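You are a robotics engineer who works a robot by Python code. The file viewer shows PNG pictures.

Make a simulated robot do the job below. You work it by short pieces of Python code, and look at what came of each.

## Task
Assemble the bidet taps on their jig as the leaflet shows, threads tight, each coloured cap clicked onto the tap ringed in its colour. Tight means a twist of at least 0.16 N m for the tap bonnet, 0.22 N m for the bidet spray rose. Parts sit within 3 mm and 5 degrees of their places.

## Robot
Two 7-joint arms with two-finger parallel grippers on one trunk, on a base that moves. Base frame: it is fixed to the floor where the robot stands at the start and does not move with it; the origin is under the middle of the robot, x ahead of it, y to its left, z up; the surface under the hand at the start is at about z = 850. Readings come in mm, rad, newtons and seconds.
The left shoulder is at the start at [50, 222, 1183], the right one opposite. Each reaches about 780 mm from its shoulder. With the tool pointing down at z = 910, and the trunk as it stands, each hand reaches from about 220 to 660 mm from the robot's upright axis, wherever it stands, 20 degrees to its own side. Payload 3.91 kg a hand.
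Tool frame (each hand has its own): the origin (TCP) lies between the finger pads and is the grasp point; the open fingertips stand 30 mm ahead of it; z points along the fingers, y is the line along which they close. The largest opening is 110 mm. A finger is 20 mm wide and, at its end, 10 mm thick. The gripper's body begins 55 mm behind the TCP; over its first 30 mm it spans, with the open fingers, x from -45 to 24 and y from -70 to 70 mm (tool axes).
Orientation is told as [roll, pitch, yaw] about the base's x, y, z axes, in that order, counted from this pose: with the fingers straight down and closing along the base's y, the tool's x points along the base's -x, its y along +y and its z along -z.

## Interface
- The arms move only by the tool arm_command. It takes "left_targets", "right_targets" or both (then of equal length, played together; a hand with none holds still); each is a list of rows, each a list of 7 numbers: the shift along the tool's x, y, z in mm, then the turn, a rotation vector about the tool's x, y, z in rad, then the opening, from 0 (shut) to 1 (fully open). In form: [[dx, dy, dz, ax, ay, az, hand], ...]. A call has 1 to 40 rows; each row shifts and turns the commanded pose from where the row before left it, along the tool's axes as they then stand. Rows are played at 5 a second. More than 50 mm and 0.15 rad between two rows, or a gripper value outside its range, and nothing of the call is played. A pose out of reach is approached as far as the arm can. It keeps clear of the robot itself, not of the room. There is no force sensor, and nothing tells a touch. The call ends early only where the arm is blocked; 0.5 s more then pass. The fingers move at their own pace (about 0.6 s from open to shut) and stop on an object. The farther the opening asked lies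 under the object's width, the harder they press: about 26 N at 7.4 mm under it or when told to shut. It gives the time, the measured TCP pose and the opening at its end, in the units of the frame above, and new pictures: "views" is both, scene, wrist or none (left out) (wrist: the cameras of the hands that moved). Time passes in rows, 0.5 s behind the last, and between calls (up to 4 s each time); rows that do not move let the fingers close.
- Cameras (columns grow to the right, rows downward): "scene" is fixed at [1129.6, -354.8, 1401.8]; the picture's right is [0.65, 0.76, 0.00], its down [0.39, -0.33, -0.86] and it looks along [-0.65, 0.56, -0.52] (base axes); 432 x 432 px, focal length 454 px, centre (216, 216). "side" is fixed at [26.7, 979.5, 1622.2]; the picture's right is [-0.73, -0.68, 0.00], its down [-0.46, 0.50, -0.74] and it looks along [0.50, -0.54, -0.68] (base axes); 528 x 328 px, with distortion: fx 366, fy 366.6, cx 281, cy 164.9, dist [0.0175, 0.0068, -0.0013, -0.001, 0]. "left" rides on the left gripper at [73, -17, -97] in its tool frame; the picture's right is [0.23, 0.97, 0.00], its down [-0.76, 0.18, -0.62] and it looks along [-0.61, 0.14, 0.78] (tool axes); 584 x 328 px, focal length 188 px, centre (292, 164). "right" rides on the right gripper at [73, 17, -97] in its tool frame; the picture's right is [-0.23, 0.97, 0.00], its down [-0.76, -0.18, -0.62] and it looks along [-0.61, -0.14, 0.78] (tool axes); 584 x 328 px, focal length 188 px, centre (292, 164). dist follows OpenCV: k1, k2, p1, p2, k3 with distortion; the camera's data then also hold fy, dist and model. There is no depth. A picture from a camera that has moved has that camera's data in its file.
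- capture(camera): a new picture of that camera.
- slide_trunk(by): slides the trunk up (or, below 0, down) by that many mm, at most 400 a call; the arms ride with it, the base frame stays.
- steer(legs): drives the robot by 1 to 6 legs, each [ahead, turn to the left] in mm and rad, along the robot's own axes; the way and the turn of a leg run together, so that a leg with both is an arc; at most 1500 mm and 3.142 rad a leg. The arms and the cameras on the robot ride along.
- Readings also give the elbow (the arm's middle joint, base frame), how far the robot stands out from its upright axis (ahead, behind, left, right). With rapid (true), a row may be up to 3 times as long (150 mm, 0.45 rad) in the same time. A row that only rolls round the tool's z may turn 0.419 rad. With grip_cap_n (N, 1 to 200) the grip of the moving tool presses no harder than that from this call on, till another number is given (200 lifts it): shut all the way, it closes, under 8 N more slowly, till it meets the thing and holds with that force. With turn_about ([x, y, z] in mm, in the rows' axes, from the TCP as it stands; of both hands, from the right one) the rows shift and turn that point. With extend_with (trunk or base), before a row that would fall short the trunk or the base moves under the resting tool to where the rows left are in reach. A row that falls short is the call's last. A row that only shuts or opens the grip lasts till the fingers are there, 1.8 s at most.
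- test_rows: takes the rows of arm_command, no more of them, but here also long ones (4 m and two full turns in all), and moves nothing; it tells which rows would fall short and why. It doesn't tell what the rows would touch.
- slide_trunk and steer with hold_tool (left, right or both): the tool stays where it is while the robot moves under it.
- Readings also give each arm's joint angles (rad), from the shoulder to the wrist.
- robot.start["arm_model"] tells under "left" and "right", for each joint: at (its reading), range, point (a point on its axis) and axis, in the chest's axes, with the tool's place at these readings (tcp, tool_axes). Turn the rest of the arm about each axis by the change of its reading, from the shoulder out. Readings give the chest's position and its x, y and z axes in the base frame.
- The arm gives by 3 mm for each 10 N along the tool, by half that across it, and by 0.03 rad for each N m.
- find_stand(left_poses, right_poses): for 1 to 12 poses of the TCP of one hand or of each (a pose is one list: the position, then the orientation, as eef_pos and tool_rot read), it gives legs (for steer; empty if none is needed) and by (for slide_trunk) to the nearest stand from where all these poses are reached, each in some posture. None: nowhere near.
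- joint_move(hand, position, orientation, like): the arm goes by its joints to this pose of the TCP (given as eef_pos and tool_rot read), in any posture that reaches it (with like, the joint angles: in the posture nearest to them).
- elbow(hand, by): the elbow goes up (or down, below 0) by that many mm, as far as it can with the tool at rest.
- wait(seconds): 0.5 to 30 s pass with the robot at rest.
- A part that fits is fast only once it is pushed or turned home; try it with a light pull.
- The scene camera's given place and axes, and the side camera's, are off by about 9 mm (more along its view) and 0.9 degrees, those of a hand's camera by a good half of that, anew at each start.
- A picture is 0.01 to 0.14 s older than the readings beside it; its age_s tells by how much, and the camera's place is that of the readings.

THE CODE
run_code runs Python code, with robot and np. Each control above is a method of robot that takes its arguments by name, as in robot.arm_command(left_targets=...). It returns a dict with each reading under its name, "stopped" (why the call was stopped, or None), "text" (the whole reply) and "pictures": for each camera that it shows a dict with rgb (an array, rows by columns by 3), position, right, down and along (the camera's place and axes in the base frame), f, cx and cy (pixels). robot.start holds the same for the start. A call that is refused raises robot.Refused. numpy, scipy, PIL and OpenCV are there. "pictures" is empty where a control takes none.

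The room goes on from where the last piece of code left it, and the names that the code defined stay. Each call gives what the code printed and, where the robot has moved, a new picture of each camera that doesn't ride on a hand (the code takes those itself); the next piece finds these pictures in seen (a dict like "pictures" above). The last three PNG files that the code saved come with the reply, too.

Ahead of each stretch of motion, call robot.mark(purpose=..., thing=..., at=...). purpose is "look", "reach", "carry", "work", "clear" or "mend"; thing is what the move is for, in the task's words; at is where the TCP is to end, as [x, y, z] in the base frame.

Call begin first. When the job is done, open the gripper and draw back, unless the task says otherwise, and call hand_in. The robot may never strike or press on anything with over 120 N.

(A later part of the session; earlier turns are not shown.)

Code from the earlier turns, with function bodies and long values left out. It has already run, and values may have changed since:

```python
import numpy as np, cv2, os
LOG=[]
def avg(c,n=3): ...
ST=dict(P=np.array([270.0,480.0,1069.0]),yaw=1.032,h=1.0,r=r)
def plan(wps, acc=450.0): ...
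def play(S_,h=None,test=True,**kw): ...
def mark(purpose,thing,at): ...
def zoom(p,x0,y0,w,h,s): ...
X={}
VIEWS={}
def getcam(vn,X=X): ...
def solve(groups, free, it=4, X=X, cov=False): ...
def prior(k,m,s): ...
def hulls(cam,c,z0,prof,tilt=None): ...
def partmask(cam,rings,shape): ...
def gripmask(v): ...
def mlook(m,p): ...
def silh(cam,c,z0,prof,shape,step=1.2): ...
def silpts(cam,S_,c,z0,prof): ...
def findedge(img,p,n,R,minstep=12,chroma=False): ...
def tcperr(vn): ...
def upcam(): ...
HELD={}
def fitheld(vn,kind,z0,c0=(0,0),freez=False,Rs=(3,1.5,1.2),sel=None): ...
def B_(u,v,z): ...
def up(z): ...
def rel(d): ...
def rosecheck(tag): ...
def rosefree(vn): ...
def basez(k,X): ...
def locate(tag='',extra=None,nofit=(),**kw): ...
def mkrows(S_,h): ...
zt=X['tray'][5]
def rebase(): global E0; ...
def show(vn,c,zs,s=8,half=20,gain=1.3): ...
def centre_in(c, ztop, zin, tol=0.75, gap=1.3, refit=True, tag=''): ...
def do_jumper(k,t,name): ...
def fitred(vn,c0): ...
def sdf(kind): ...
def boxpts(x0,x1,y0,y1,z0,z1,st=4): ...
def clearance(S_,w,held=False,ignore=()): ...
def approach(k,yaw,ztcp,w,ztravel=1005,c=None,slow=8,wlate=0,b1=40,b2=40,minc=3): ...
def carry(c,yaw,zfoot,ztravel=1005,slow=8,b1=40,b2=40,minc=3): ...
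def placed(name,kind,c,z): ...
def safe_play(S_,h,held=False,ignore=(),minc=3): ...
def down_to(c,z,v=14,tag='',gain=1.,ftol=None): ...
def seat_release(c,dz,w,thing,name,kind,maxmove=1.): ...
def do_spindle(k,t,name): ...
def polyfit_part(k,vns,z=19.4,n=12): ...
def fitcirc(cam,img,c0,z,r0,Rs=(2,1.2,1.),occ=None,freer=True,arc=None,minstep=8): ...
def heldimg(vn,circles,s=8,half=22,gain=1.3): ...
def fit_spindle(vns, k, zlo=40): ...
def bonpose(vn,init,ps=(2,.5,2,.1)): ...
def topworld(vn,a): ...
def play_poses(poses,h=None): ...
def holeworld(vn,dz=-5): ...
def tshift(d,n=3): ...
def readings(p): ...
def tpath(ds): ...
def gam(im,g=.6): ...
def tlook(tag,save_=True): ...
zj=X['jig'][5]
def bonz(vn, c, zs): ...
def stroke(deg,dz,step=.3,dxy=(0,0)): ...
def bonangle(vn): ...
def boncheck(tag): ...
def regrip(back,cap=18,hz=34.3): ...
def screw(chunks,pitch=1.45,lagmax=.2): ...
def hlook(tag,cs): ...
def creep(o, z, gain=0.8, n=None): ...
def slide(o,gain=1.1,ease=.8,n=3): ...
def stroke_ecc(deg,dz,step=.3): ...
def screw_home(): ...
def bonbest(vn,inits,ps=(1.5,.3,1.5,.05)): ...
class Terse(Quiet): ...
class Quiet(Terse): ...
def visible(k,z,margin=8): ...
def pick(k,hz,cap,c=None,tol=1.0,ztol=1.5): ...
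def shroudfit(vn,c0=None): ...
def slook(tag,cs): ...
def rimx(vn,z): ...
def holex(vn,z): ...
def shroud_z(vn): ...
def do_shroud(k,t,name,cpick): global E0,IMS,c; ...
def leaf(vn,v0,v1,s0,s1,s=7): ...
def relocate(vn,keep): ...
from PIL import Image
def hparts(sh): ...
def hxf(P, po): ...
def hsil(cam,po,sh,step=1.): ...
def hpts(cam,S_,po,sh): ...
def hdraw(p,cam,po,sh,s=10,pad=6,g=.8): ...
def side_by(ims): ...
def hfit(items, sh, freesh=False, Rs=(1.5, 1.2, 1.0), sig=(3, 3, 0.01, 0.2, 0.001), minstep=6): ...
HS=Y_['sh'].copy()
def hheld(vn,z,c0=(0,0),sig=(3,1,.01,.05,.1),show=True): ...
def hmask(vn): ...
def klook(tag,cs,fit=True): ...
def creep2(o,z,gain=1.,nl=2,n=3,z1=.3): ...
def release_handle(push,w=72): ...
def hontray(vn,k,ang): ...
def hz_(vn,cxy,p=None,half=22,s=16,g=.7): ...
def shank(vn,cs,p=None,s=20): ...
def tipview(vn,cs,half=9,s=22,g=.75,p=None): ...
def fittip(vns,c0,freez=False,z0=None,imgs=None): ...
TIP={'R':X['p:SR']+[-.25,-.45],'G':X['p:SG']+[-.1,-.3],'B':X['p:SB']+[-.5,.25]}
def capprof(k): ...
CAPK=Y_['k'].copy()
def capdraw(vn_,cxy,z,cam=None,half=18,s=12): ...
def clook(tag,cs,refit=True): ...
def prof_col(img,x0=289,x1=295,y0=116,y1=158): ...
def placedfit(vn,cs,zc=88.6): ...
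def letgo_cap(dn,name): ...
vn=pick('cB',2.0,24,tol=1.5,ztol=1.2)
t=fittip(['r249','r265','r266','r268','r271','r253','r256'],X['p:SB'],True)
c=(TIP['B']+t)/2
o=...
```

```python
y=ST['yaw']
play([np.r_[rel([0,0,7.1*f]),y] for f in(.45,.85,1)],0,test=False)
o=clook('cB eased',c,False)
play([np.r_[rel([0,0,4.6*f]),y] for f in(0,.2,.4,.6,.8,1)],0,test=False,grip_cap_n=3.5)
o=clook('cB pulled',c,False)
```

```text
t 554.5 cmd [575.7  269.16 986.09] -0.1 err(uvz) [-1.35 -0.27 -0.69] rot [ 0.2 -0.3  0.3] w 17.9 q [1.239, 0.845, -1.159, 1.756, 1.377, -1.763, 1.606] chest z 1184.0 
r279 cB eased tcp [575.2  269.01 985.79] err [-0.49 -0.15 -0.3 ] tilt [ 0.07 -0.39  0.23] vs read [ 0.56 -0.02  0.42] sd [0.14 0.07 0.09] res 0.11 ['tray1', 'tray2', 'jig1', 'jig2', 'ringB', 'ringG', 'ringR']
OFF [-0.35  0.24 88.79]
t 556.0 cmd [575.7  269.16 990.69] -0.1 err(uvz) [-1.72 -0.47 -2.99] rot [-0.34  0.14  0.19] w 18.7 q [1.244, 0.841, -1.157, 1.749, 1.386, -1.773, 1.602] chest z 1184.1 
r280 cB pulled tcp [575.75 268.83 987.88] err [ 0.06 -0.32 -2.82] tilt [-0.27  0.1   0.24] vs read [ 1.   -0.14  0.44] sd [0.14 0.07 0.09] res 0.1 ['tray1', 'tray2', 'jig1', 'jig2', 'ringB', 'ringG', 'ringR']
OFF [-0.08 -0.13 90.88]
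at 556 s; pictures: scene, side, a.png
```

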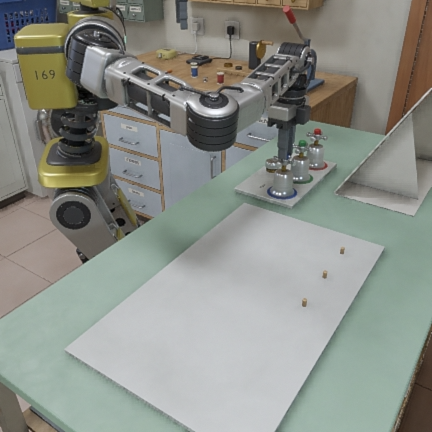

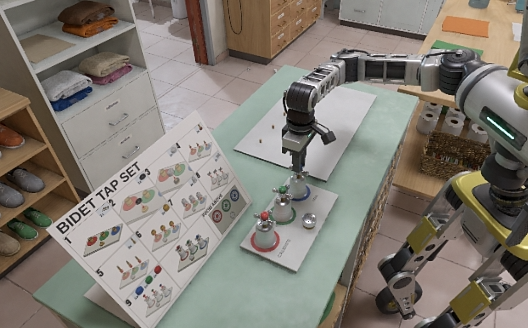

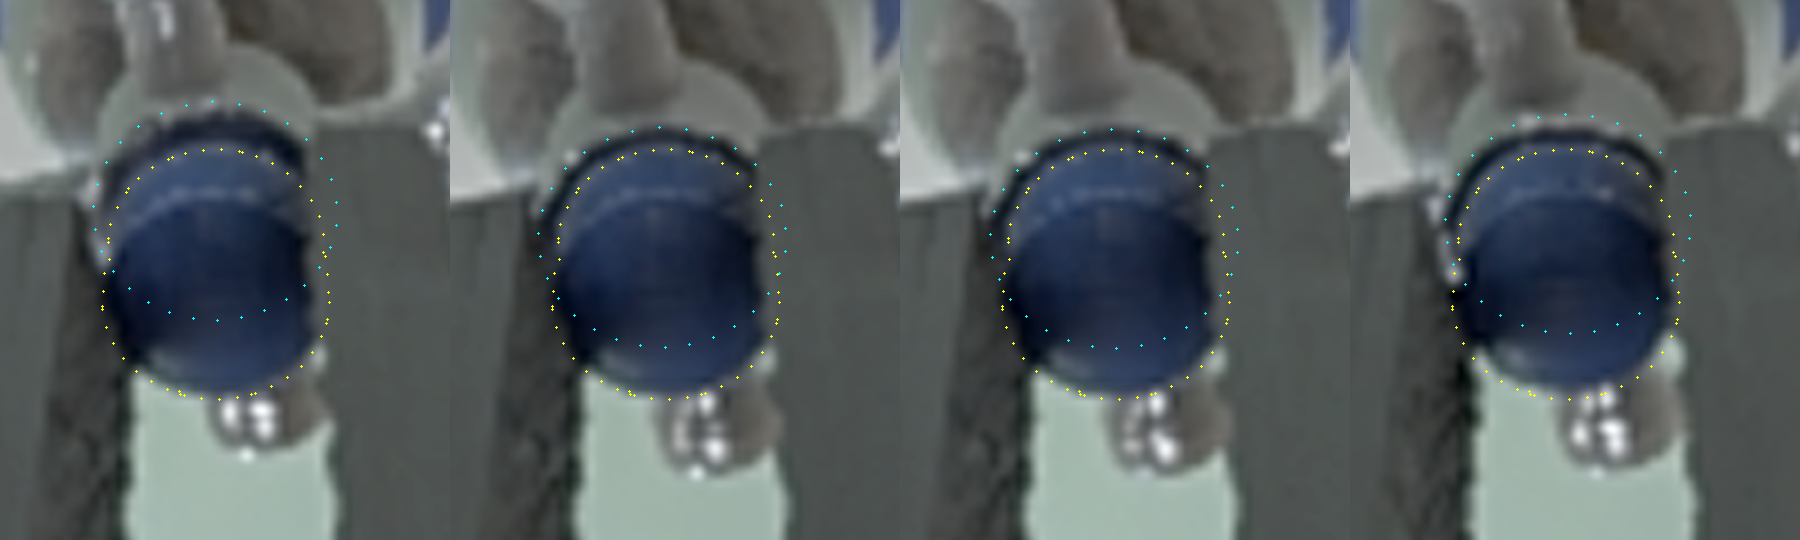

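```python
letgo_cap(3.8,'blue cap')
placed('cBp','cap',c,88.5)
vn=locate('cB released');placedfit(vn,c)
rebase()
def capfit(vns,c0,z0,freez=True,ch=None):
    Y_={'c':np.array(c0,float),'z':np.array([zj+z0])};prof=capprof(CAPK)
    for R in(2,1.5,1.2):
        G=[prior('c',c0,[2,2])]
        for vn_ in vns:
            cam=getcam(vn_);v=VIEWS[vn_];s=silh(cam,Y_['c'],Y_['z'][0],prof,(328,584),.7)
            if s is None: continue
            S_=s[0];h=prof[S_[:,0].astype(int),1]*(1-S_[:,4])+prof[S_[:,2].astype(int),1]*S_[:,4];p=S_[:,5:7];n=S_[:,7:9]
            ok=(mlook(gripmask(v),p)==0)&(h>4)&(p[:,0]<580);S_,p,n=S_[ok],p[ok],n[ok]
            if len(S_)<8: continue
            d,ok=findedge(v['img'],p,n,R);S_=S_[ok];e=(p+n*d[:,None])[ok];n=n[ok]
            G.append((['c','z'],(lambda cam,S_,e,n:lambda Y_:(((silpts(cam,S_,Y_['c'],Y_['z'][0],prof)-e)*n).sum(1)+X['bias'][0])/.25)(cam,S_,e,n),1.5,.2))
        s=solve(G,['c']+(['z'] if freez else []),3,X=Y_,cov=True)
    print('cap',vns,np.round(Y_['c']-c0,2),'z',np.round(Y_['z']-zj,2),{k:np.round(v,2) for k,v in s.items()});return Y_
def hdlfit(vns,c0,freez=True):
    it=[]
    for vn_ in vns:
        cam=getcam(vn_);v=VIEWS[vn_];occ=cv2.dilate(partmask(None,hulls(cam,c0,zj+88.6,capprof(CAPK))[0],(328,584)),np.ones((15,15),np.uint8))|gripmask(v);it.append((cam,v['img'],occ,'h'))
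    with Quiet(): h=hfit((it,dict(h=np.r_[c0,zj+74.3,0,0])),HS,Rs=(2,1.5,1.2),sig=(2,2,3 if freez else .01,.1,.02))['h']
    print('handle',vns,np.round(h[:2]-c0,2),'z',round(h[2]-zj,2),'ang',np.round(np.degrees(h[3:]),2));return h
for k,vns in[('SR',['r261','r265','r266','r268','r271']),('SG',['r271','r275','r276','r278','r281'])]:
    capfit(vns,X['p:'+k],88.6);hdlfit(vns,X['p:'+k])
print('pull sequences, height held fixed')
for k,vns in[('SR',['r255','r257','r258','r259','r260','r261']),('SG',['r266','r268','r269','r270','r271']),('SB',['r276','r278','r279','r280','r281'])]:
    for v_ in vns: hdlfit([v_],X['p:'+k],False)
Image.fromarray(side_by([capdraw('r271',X['p:SR'],zj+88.6,None,32,11),capdraw('r281',X['p:SG'],zj+88.6,None,32,11)])).save('a.png')
```

```text
t 556.9 cmd [575.7  269.16 986.89] -0.1 err(uvz) [-1.38 -0.36  0.71] rot [-0.14  0.08  0.24] w 33.4 q [1.243, 0.841, -1.155, 1.745, 1.384, -1.772, 1.6] chest z 1184.2 
r281 cB released tcp [576.   268.99 987.79] err [ 0.3  -0.17  0.9 ] tilt [-0.15  0.03  0.23] vs read [ 0.71 -0.09  0.22] sd [0.14 0.07 0.09] res 0.1 ['tray1', 'tray2', 'jig1', 'jig2', 'ringB', 'ringG', 'ringR']
h [575.39 268.85 938.15] ang [-0.5   0.48] sd [0.07 0.07 0.01] [0.18 0.52] n 166 res 0.26
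cap ['r261', 'r265', 'r266', 'r268', 'r271'] [-0.96 -0.39] z [89.43] {'c': array([0.06, 0.06]), 'z': array([0.09])}
h [575.37 458.16 938.71] ang [-0.94 -0.69] sd [0.04 0.05 0.08] [0.06 0.15] n 135 res 0.21
h [575.37 458.16 938.71] ang [-0.94 -0.69] sd [0.04 0.05 0.08] [0.06 0.15] n 259 res 0.23
h [575.37 458.16 938.71] ang [-0.94 -0.69] sd [0.04 0.05 0.08] [0.06 0.15] n 261 res 0.21
h [575.37 458.16 938.71] ang [-0.94 -0.69] sd [0.04 0.05 0.08] [0.06 0.15] n 283 res 0.21
h [575.37 458.16 938.71] ang [-0.94 -0.69] sd [0.04 0.05 0.08] [0.06 0.15] n 272 res 0.22
handle ['r261', 'r265', 'r266', 'r268', 'r271'] [-1.29 -0.19] z 74.86 ang [-0.94 -0.69]
cap ['r271', 'r275', 'r276', 'r278', 'r281'] [-0.03 -0.43] z [89.5] {'c': array([0.06, 0.05]), 'z': array([0.09])}
h [576.05 362.98 938.38] ang [0.38 0.13] sd [0.04 0.04 0.08] [0.07 0.16] n 158 res 0.27
h [576.05 362.98 938.38] ang [0.38 0.13] sd [0.04 0.04 0.08] [0.07 0.16] n 261 res 0.22
h [576.05 362.98 938.38] ang [0.38 0.13] sd [0.04 0.04 0.08] [0.07 0.16] n 267 res 0.23
h [576.05 362.98 938.38] ang [0.38 0.13] sd [0.04 0.04 0.08] [0.07 0.16] n 274 res 0.24
h [576.05 362.98 938.38] ang [0.38 0.13] sd [0.04 0.04 0.08] [0.07 0.16] n 271 res 0.21
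handle ['r271', 'r275', 'r276', 'r278', 'r281'] [-0.25 -0.44] z 74.53 ang [0.38 0.13]
pull sequences, height held fixed
h [576.3  458.1  938.15] ang [ 0.35 -0.38] sd [0.07 0.07 0.01] [0.2 0.7] n 152 res 0.26
handle ['r255'] [-0.36 -0.25] z 74.3 ang [ 0.35 -0.38]
h [576.06 458.07 938.15] ang [-0.04 -0.63] sd [0.08 0.07 0.01] [0.21 0.56] n 122 res 0.19
handle ['r257'] [-0.6  -0.27] z 74.3 ang [-0.04 -0.63]
h [575.91 458.14 938.15] ang [-0.17 -0.67] sd [0.08 0.07 0.01] [0.22 0.57] n 119 res 0.2
handle ['r258'] [-0.75 -0.21] z 74.3 ang [-0.17 -0.67]
h [576.49 457.75 938.15] ang [-0.31 -0.68] sd [0.08 0.07 0.01] [0.22 0.58] n 119 res 0.22
handle ['r259'] [-0.18 -0.6 ] z 74.3 ang [-0.31 -0.68]
h [576.28 457.95 938.15] ang [-0.57 -0.76] sd [0.08 0.07 0.01] [0.21 0.66] n 126 res 0.25
handle ['r260'] [-0.39 -0.4 ] z 74.3 ang [-0.57 -0.76]
h [575.67 458.11 938.15] ang [-0.66 -0.82] sd [0.07 0.08 0.01] [0.22 0.61] n 130 res 0.21
handle ['r261'] [-1.   -0.24] z 74.3 ang [-0.66 -0.82]
h [576.07 363.17 938.15] ang [ 0.38 -0.11] sd [0.07 0.07 0.01] [0.2  0.58] n 159 res 0.24
handle ['r266'] [-0.24 -0.25] z 74.3 ang [ 0.38 -0.11]
h [575.55 363.46 938.15] ang [ 0.18 -0.28] sd [0.08 0.06 0.01] [0.2  0.55] n 127 res 0.2
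handle ['r268'] [-0.75  0.04] z 74.3 ang [ 0.18 -0.28]
h [575.48 363.07 938.15] ang [-0.13 -0.01] sd [0.08 0.06 0.01] [0.2  0.57] n 129 res 0.2
handle ['r269'] [-0.82 -0.35] z 74.3 ang [-0.13 -0.01]
h [575.94 362.3  938.15] ang [ 0.18 -0.64] sd [0.09 0.07 0.01] [0.21 0.62] n 132 res 0.27
handle ['r270'] [-0.36 -1.12] z 74.3 ang [ 0.18 -0.64]
h [576.2  362.85 938.15] ang [ 0.45 -0.17] sd [0.06 0.07 0.01] [0.18 0.53] n 156 res 0.25
handle ['r271'] [-0.1  -0.57] z 74.3 ang [ 0.45 -0.17]
h [575.65 268.67 938.15] ang [0.26 0.43] sd [0.07 0.07 0.01] [0.2  0.55] n 168 res 0.26
handle ['r276'] [-0.38  0.13] z 74.3 ang [0.26 0.43]
h [574.96 268.99 938.15] ang [-0.19  0.02] sd [0.07 0.06 0.01] [0.19 0.5 ] n 136 res 0.2
handle ['r278'] [-1.07  0.46] z 74.3 ang [-0.19  0.02]
h [574.81 268.87 938.15] ang [-0.17 -0.02] sd [0.07 0.06 0.01] [0.19 0.5 ] n 139 res 0.19
handle ['r279'] [-1.22  0.34] z 74.3 ang [-0.17 -0.02]
h [575.62 268.5  938.15] ang [-0.3  -0.24] sd [0.08 0.07 0.01] [0.2  0.51] n 140 res 0.29
handle ['r280'] [-0.4  -0.04] z 74.3 ang [-0.3  -0.24]
h [575.4  268.86 938.15] ang [-0.5   0.39] sd [0.07 0.07 0.01] [0.18 0.47] n 164 res 0.24
handle ['r281'] [-0.63  0.32] z 74.3 ang [-0.5   0.39]
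at 557 s; pictures: scene, side, b.png, a.png
```

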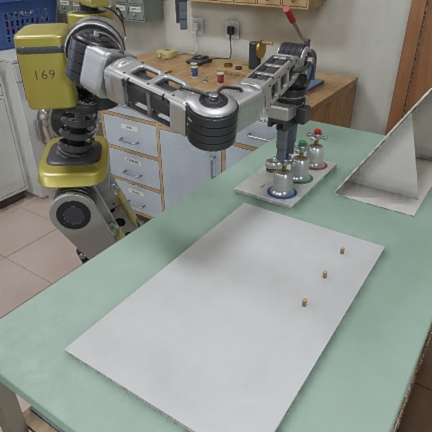

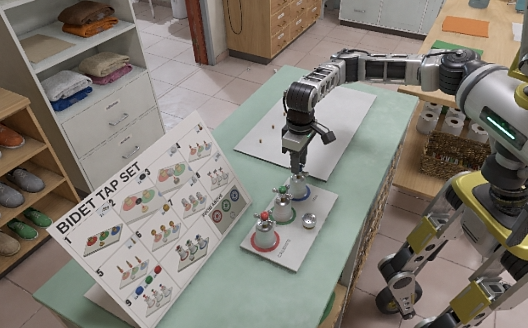

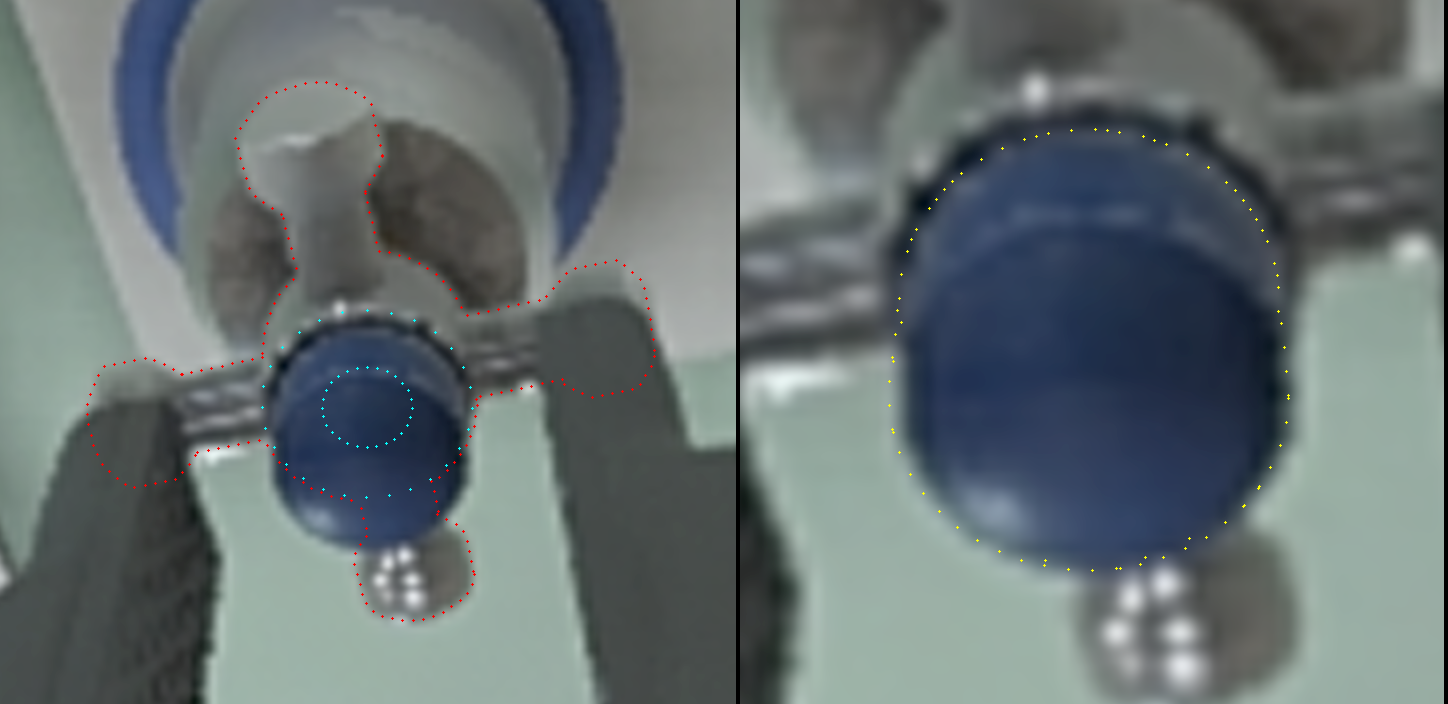

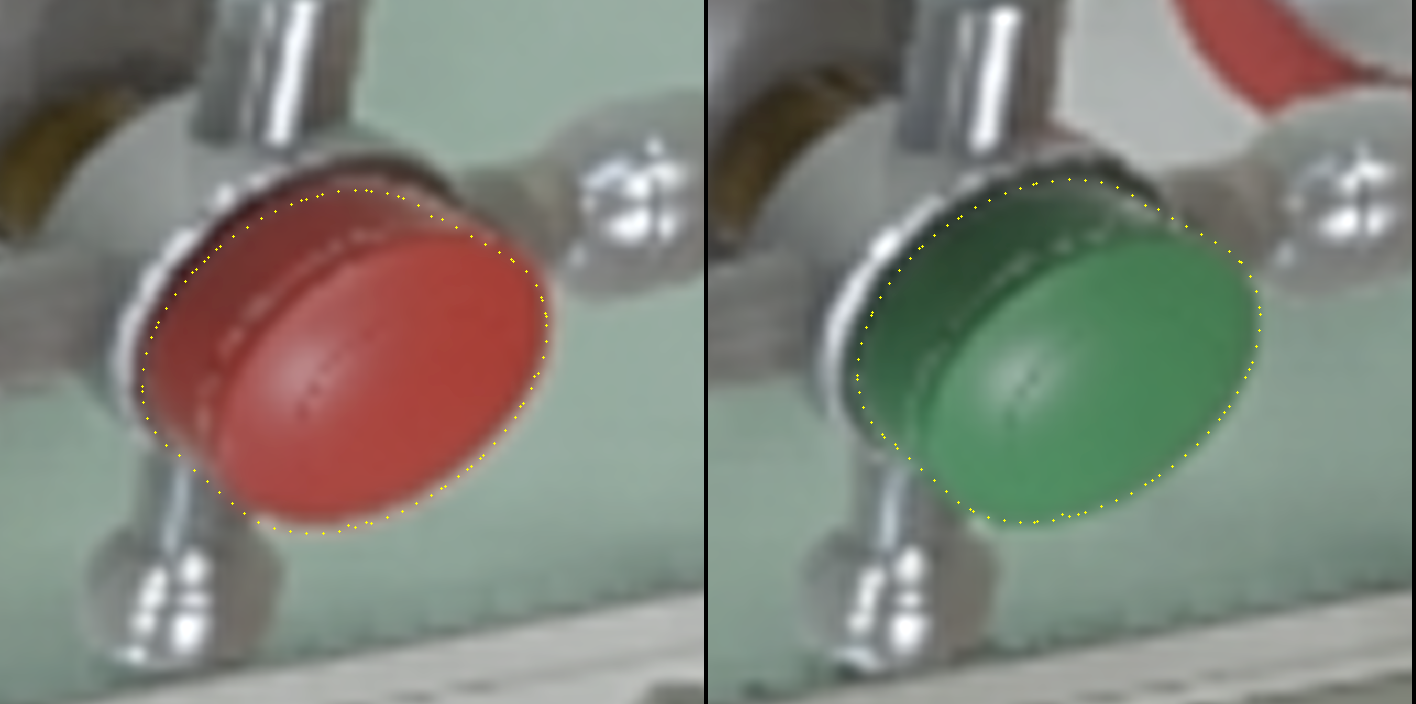

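```python
tg=B_(470,200,1075)
mark('clear','bidet taps',tg)
S_=plan([(up(1045),ST['yaw'],160,32),(np.array(tg,float),ST['yaw'],200,0)])
z0=ST['P'][2];hs=[ST['h'] if s[2]<z0+14 else 1. for s in S_]
safe_play(S_,hs)
vn=locate('final')
sc=avg('scene',8);sd=avg('side',8)
Image.fromarray(gam(zoom(LOG[-1],0,0,584,328,2.5),.8)).save('a.png')
Image.fromarray(side_by([gam(zoom(sc,225,115,125,95,7),.8),gam(zoom(sd,230,155,120,125,5.5),.8)])).save('b.png')
```

```text
clear {'HB': 5.0, 'cBp': 7.0, 'SB': 13.9}
t 559.0 cmd [ 470.  200. 1075.] -0.1 err(uvz) [ 1.62 -1.41 -0.1 ] rot [-0.13  0.02  0.24] w 109.9 q [1.522, 1.018, -1.187, 2.225, 1.766, -1.857, 1.991] chest z 1180.1 
r282 final tcp [ 471.45  198.49 1075.22] err [ 1.45 -1.51  0.22] tilt [-0.05  0.1   0.19] vs read [-0.35 -0.2   0.62] sd [0.28 0.23 0.19] res 0.12 ['tray2', 'jig1', 'jig3', 'ringB', 'ringG', 'ringR']
at 559 s; pictures: scene, side, a.png, b.png
```

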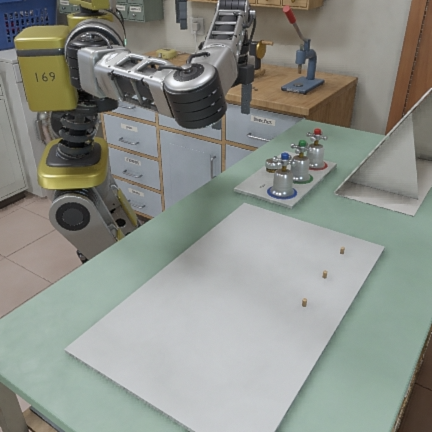

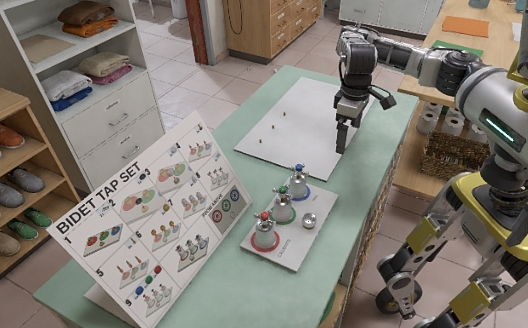

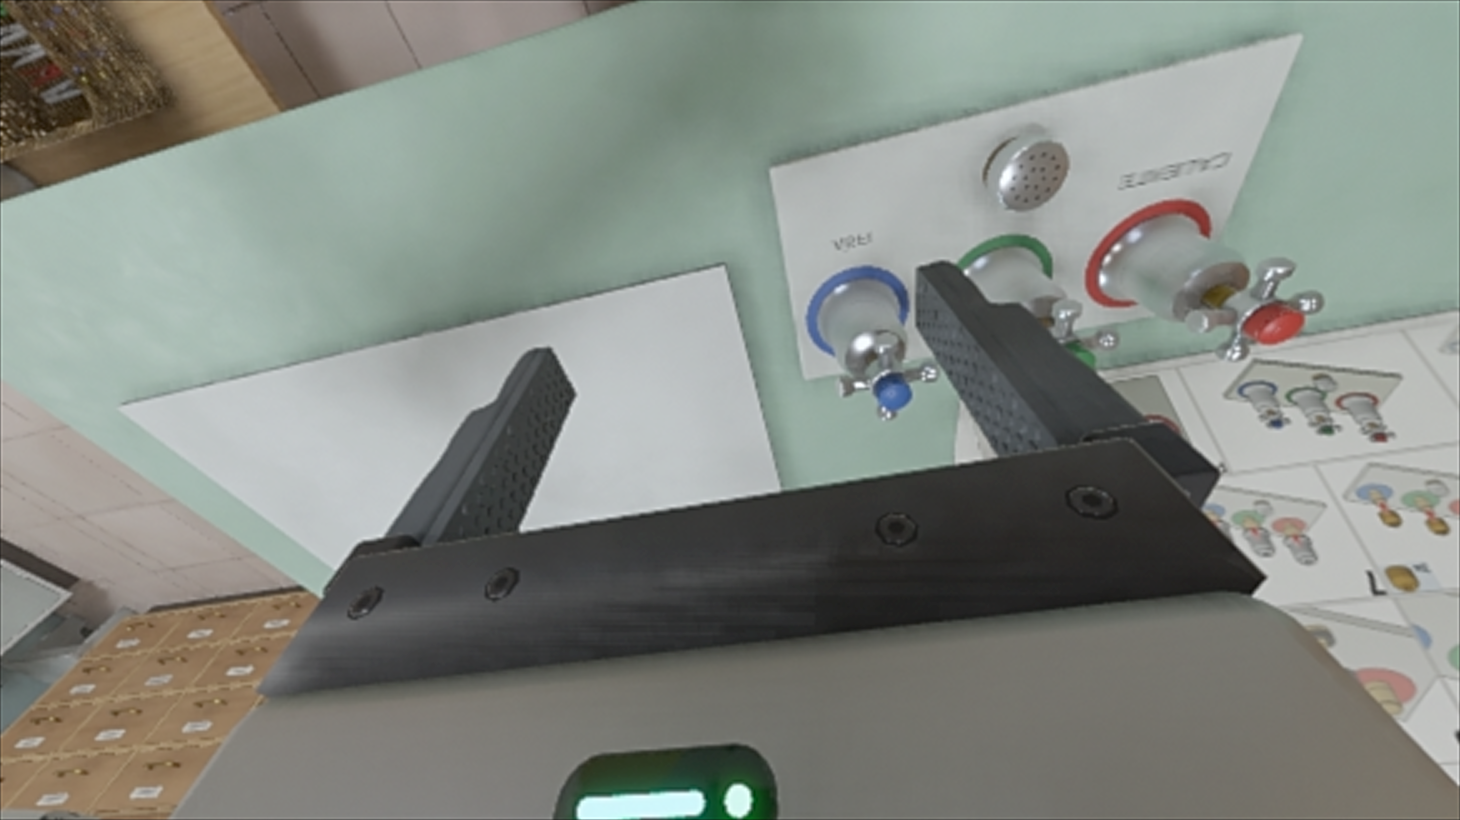

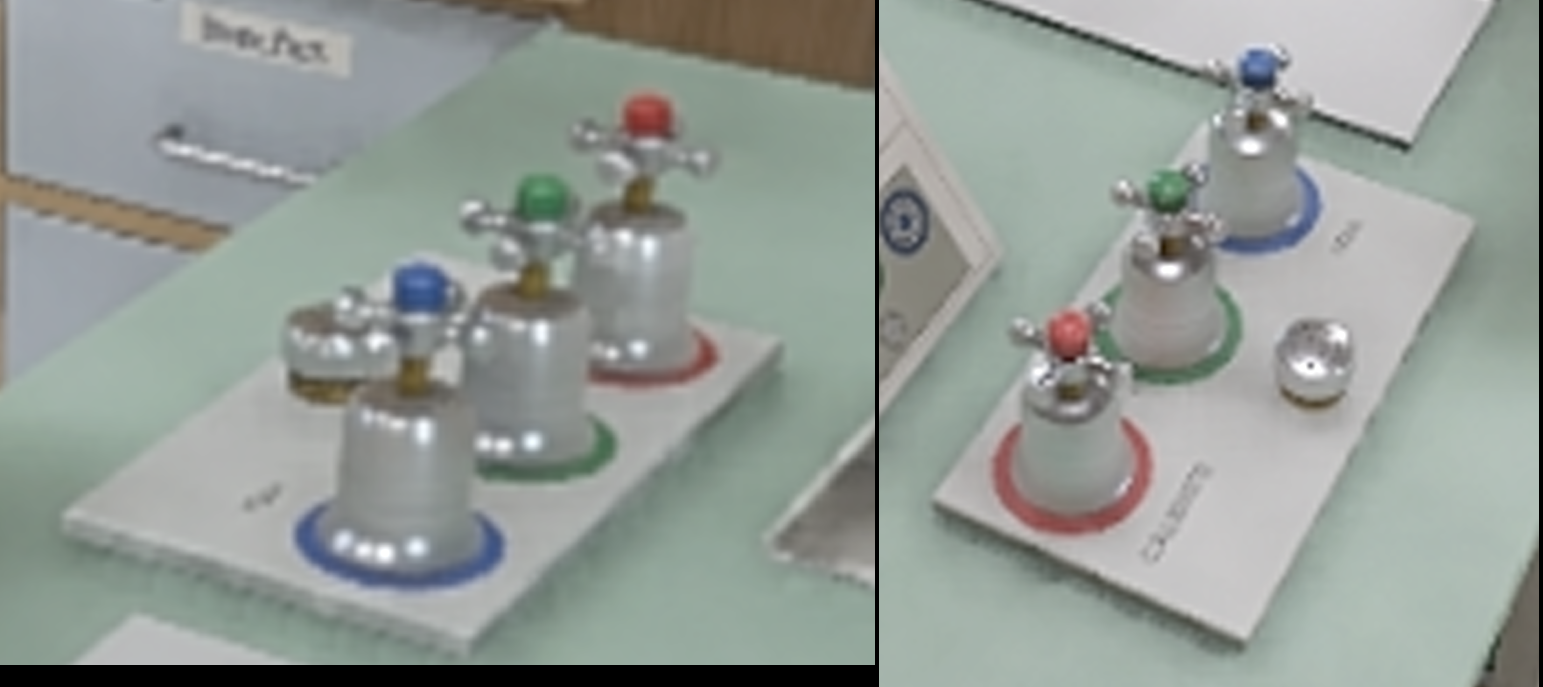

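```python
capfit(['r281','r282'],X['p:SB'],88.6);hdlfit(['r281','r282'],X['p:SB'])
capfit(['r282'],X['p:SR'],89.4,False);hdlfit(['r282'],X['p:SR'],False)
ims=[]
for now,k in[(sc,'scene'),(sd,'side')]:
    a=VIEWS[k]['p']['rgb'].astype(float);b=now['rgbf'];b=b*np.median(a/(b+1),axis=(0,1))
    ims.append(np.clip(np.abs(a-b)*4,0,255).astype(np.uint8))
Image.fromarray(cv2.resize(side_by(ims),None,fx=1.7,fy=1.7)).save('a.png')
Image.fromarray(side_by([gam(zoom(LOG[-1],485,138,80,48,12),.8)])).save('b.png')
```

```text
cap ['r281', 'r282'] [-0.24  0.52] z [89.19] {'c': array([0.27, 0.08]), 'z': array([0.38])}
h [575.33 268.86 938.4 ] ang [-0.51  0.62] sd [0.16 0.07 0.3 ] [0.16 0.43] n 164 res 0.26
h [575.33 268.86 938.4 ] ang [-0.51  0.62] sd [0.16 0.07 0.3 ] [0.16 0.43] n 105 res 0.29
handle ['r281', 'r282'] [-0.7   0.32] z 74.55 ang [-0.51  0.62]
cap ['r282'] [-0.59 -0.09] z [89.4] {'c': array([0.15, 0.15])}
h [576.18 459.35 938.15] ang [-1.06 -0.28] sd [0.11 0.11 0.01] [0.3  0.39] n 165 res 0.16
handle ['r282'] [-0.49  1.  ] z 74.3 ang [-1.06 -0.28]
at 559 s; pictures: a.png, b.png
```

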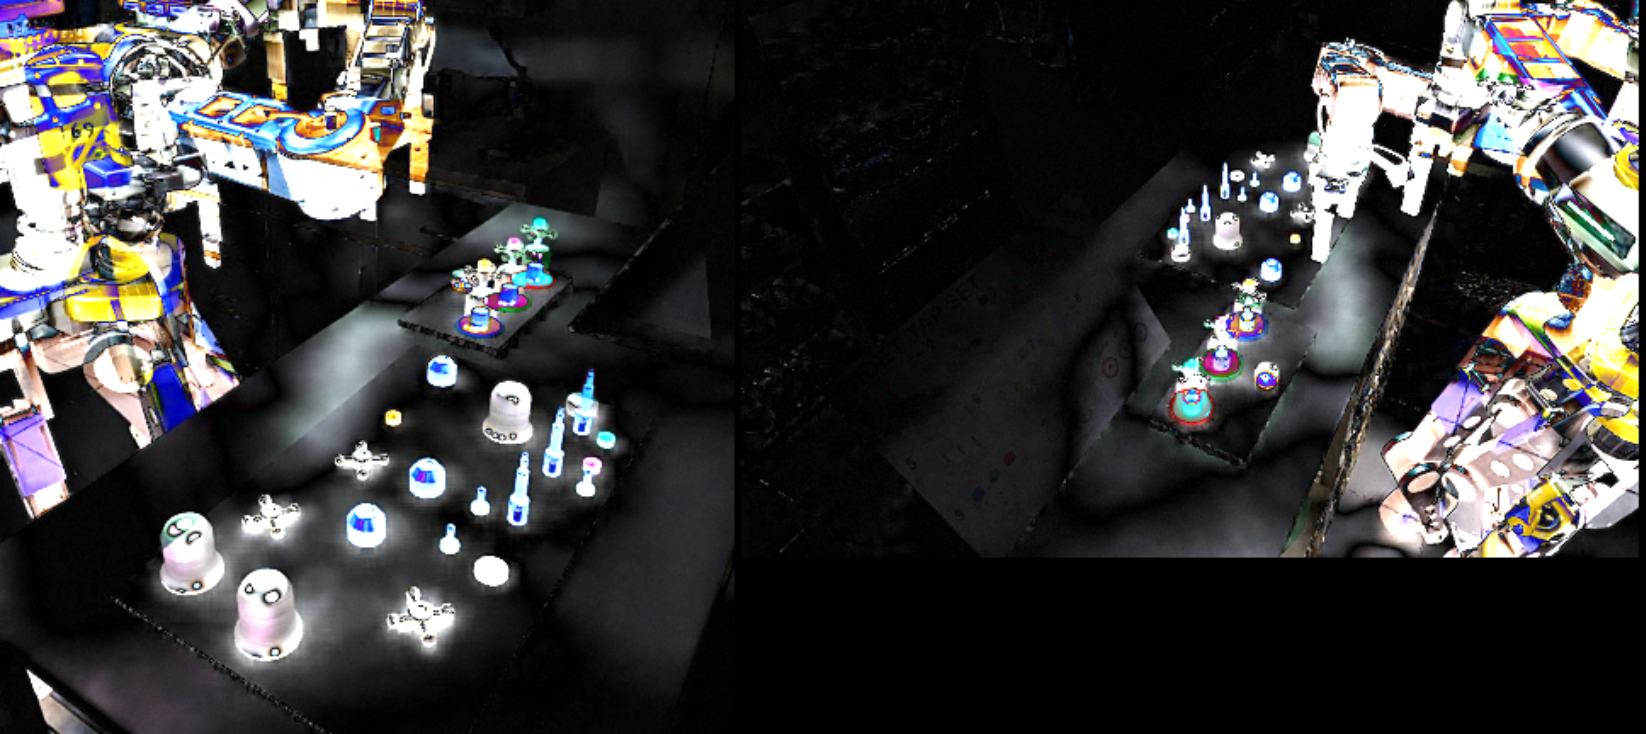

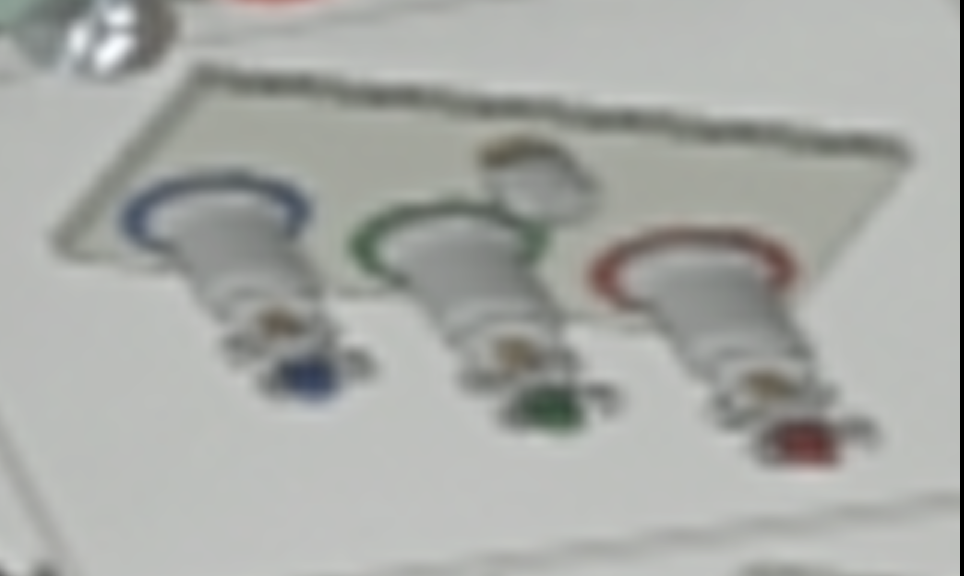

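Request:
hand_in()

```text
Handed in.
```

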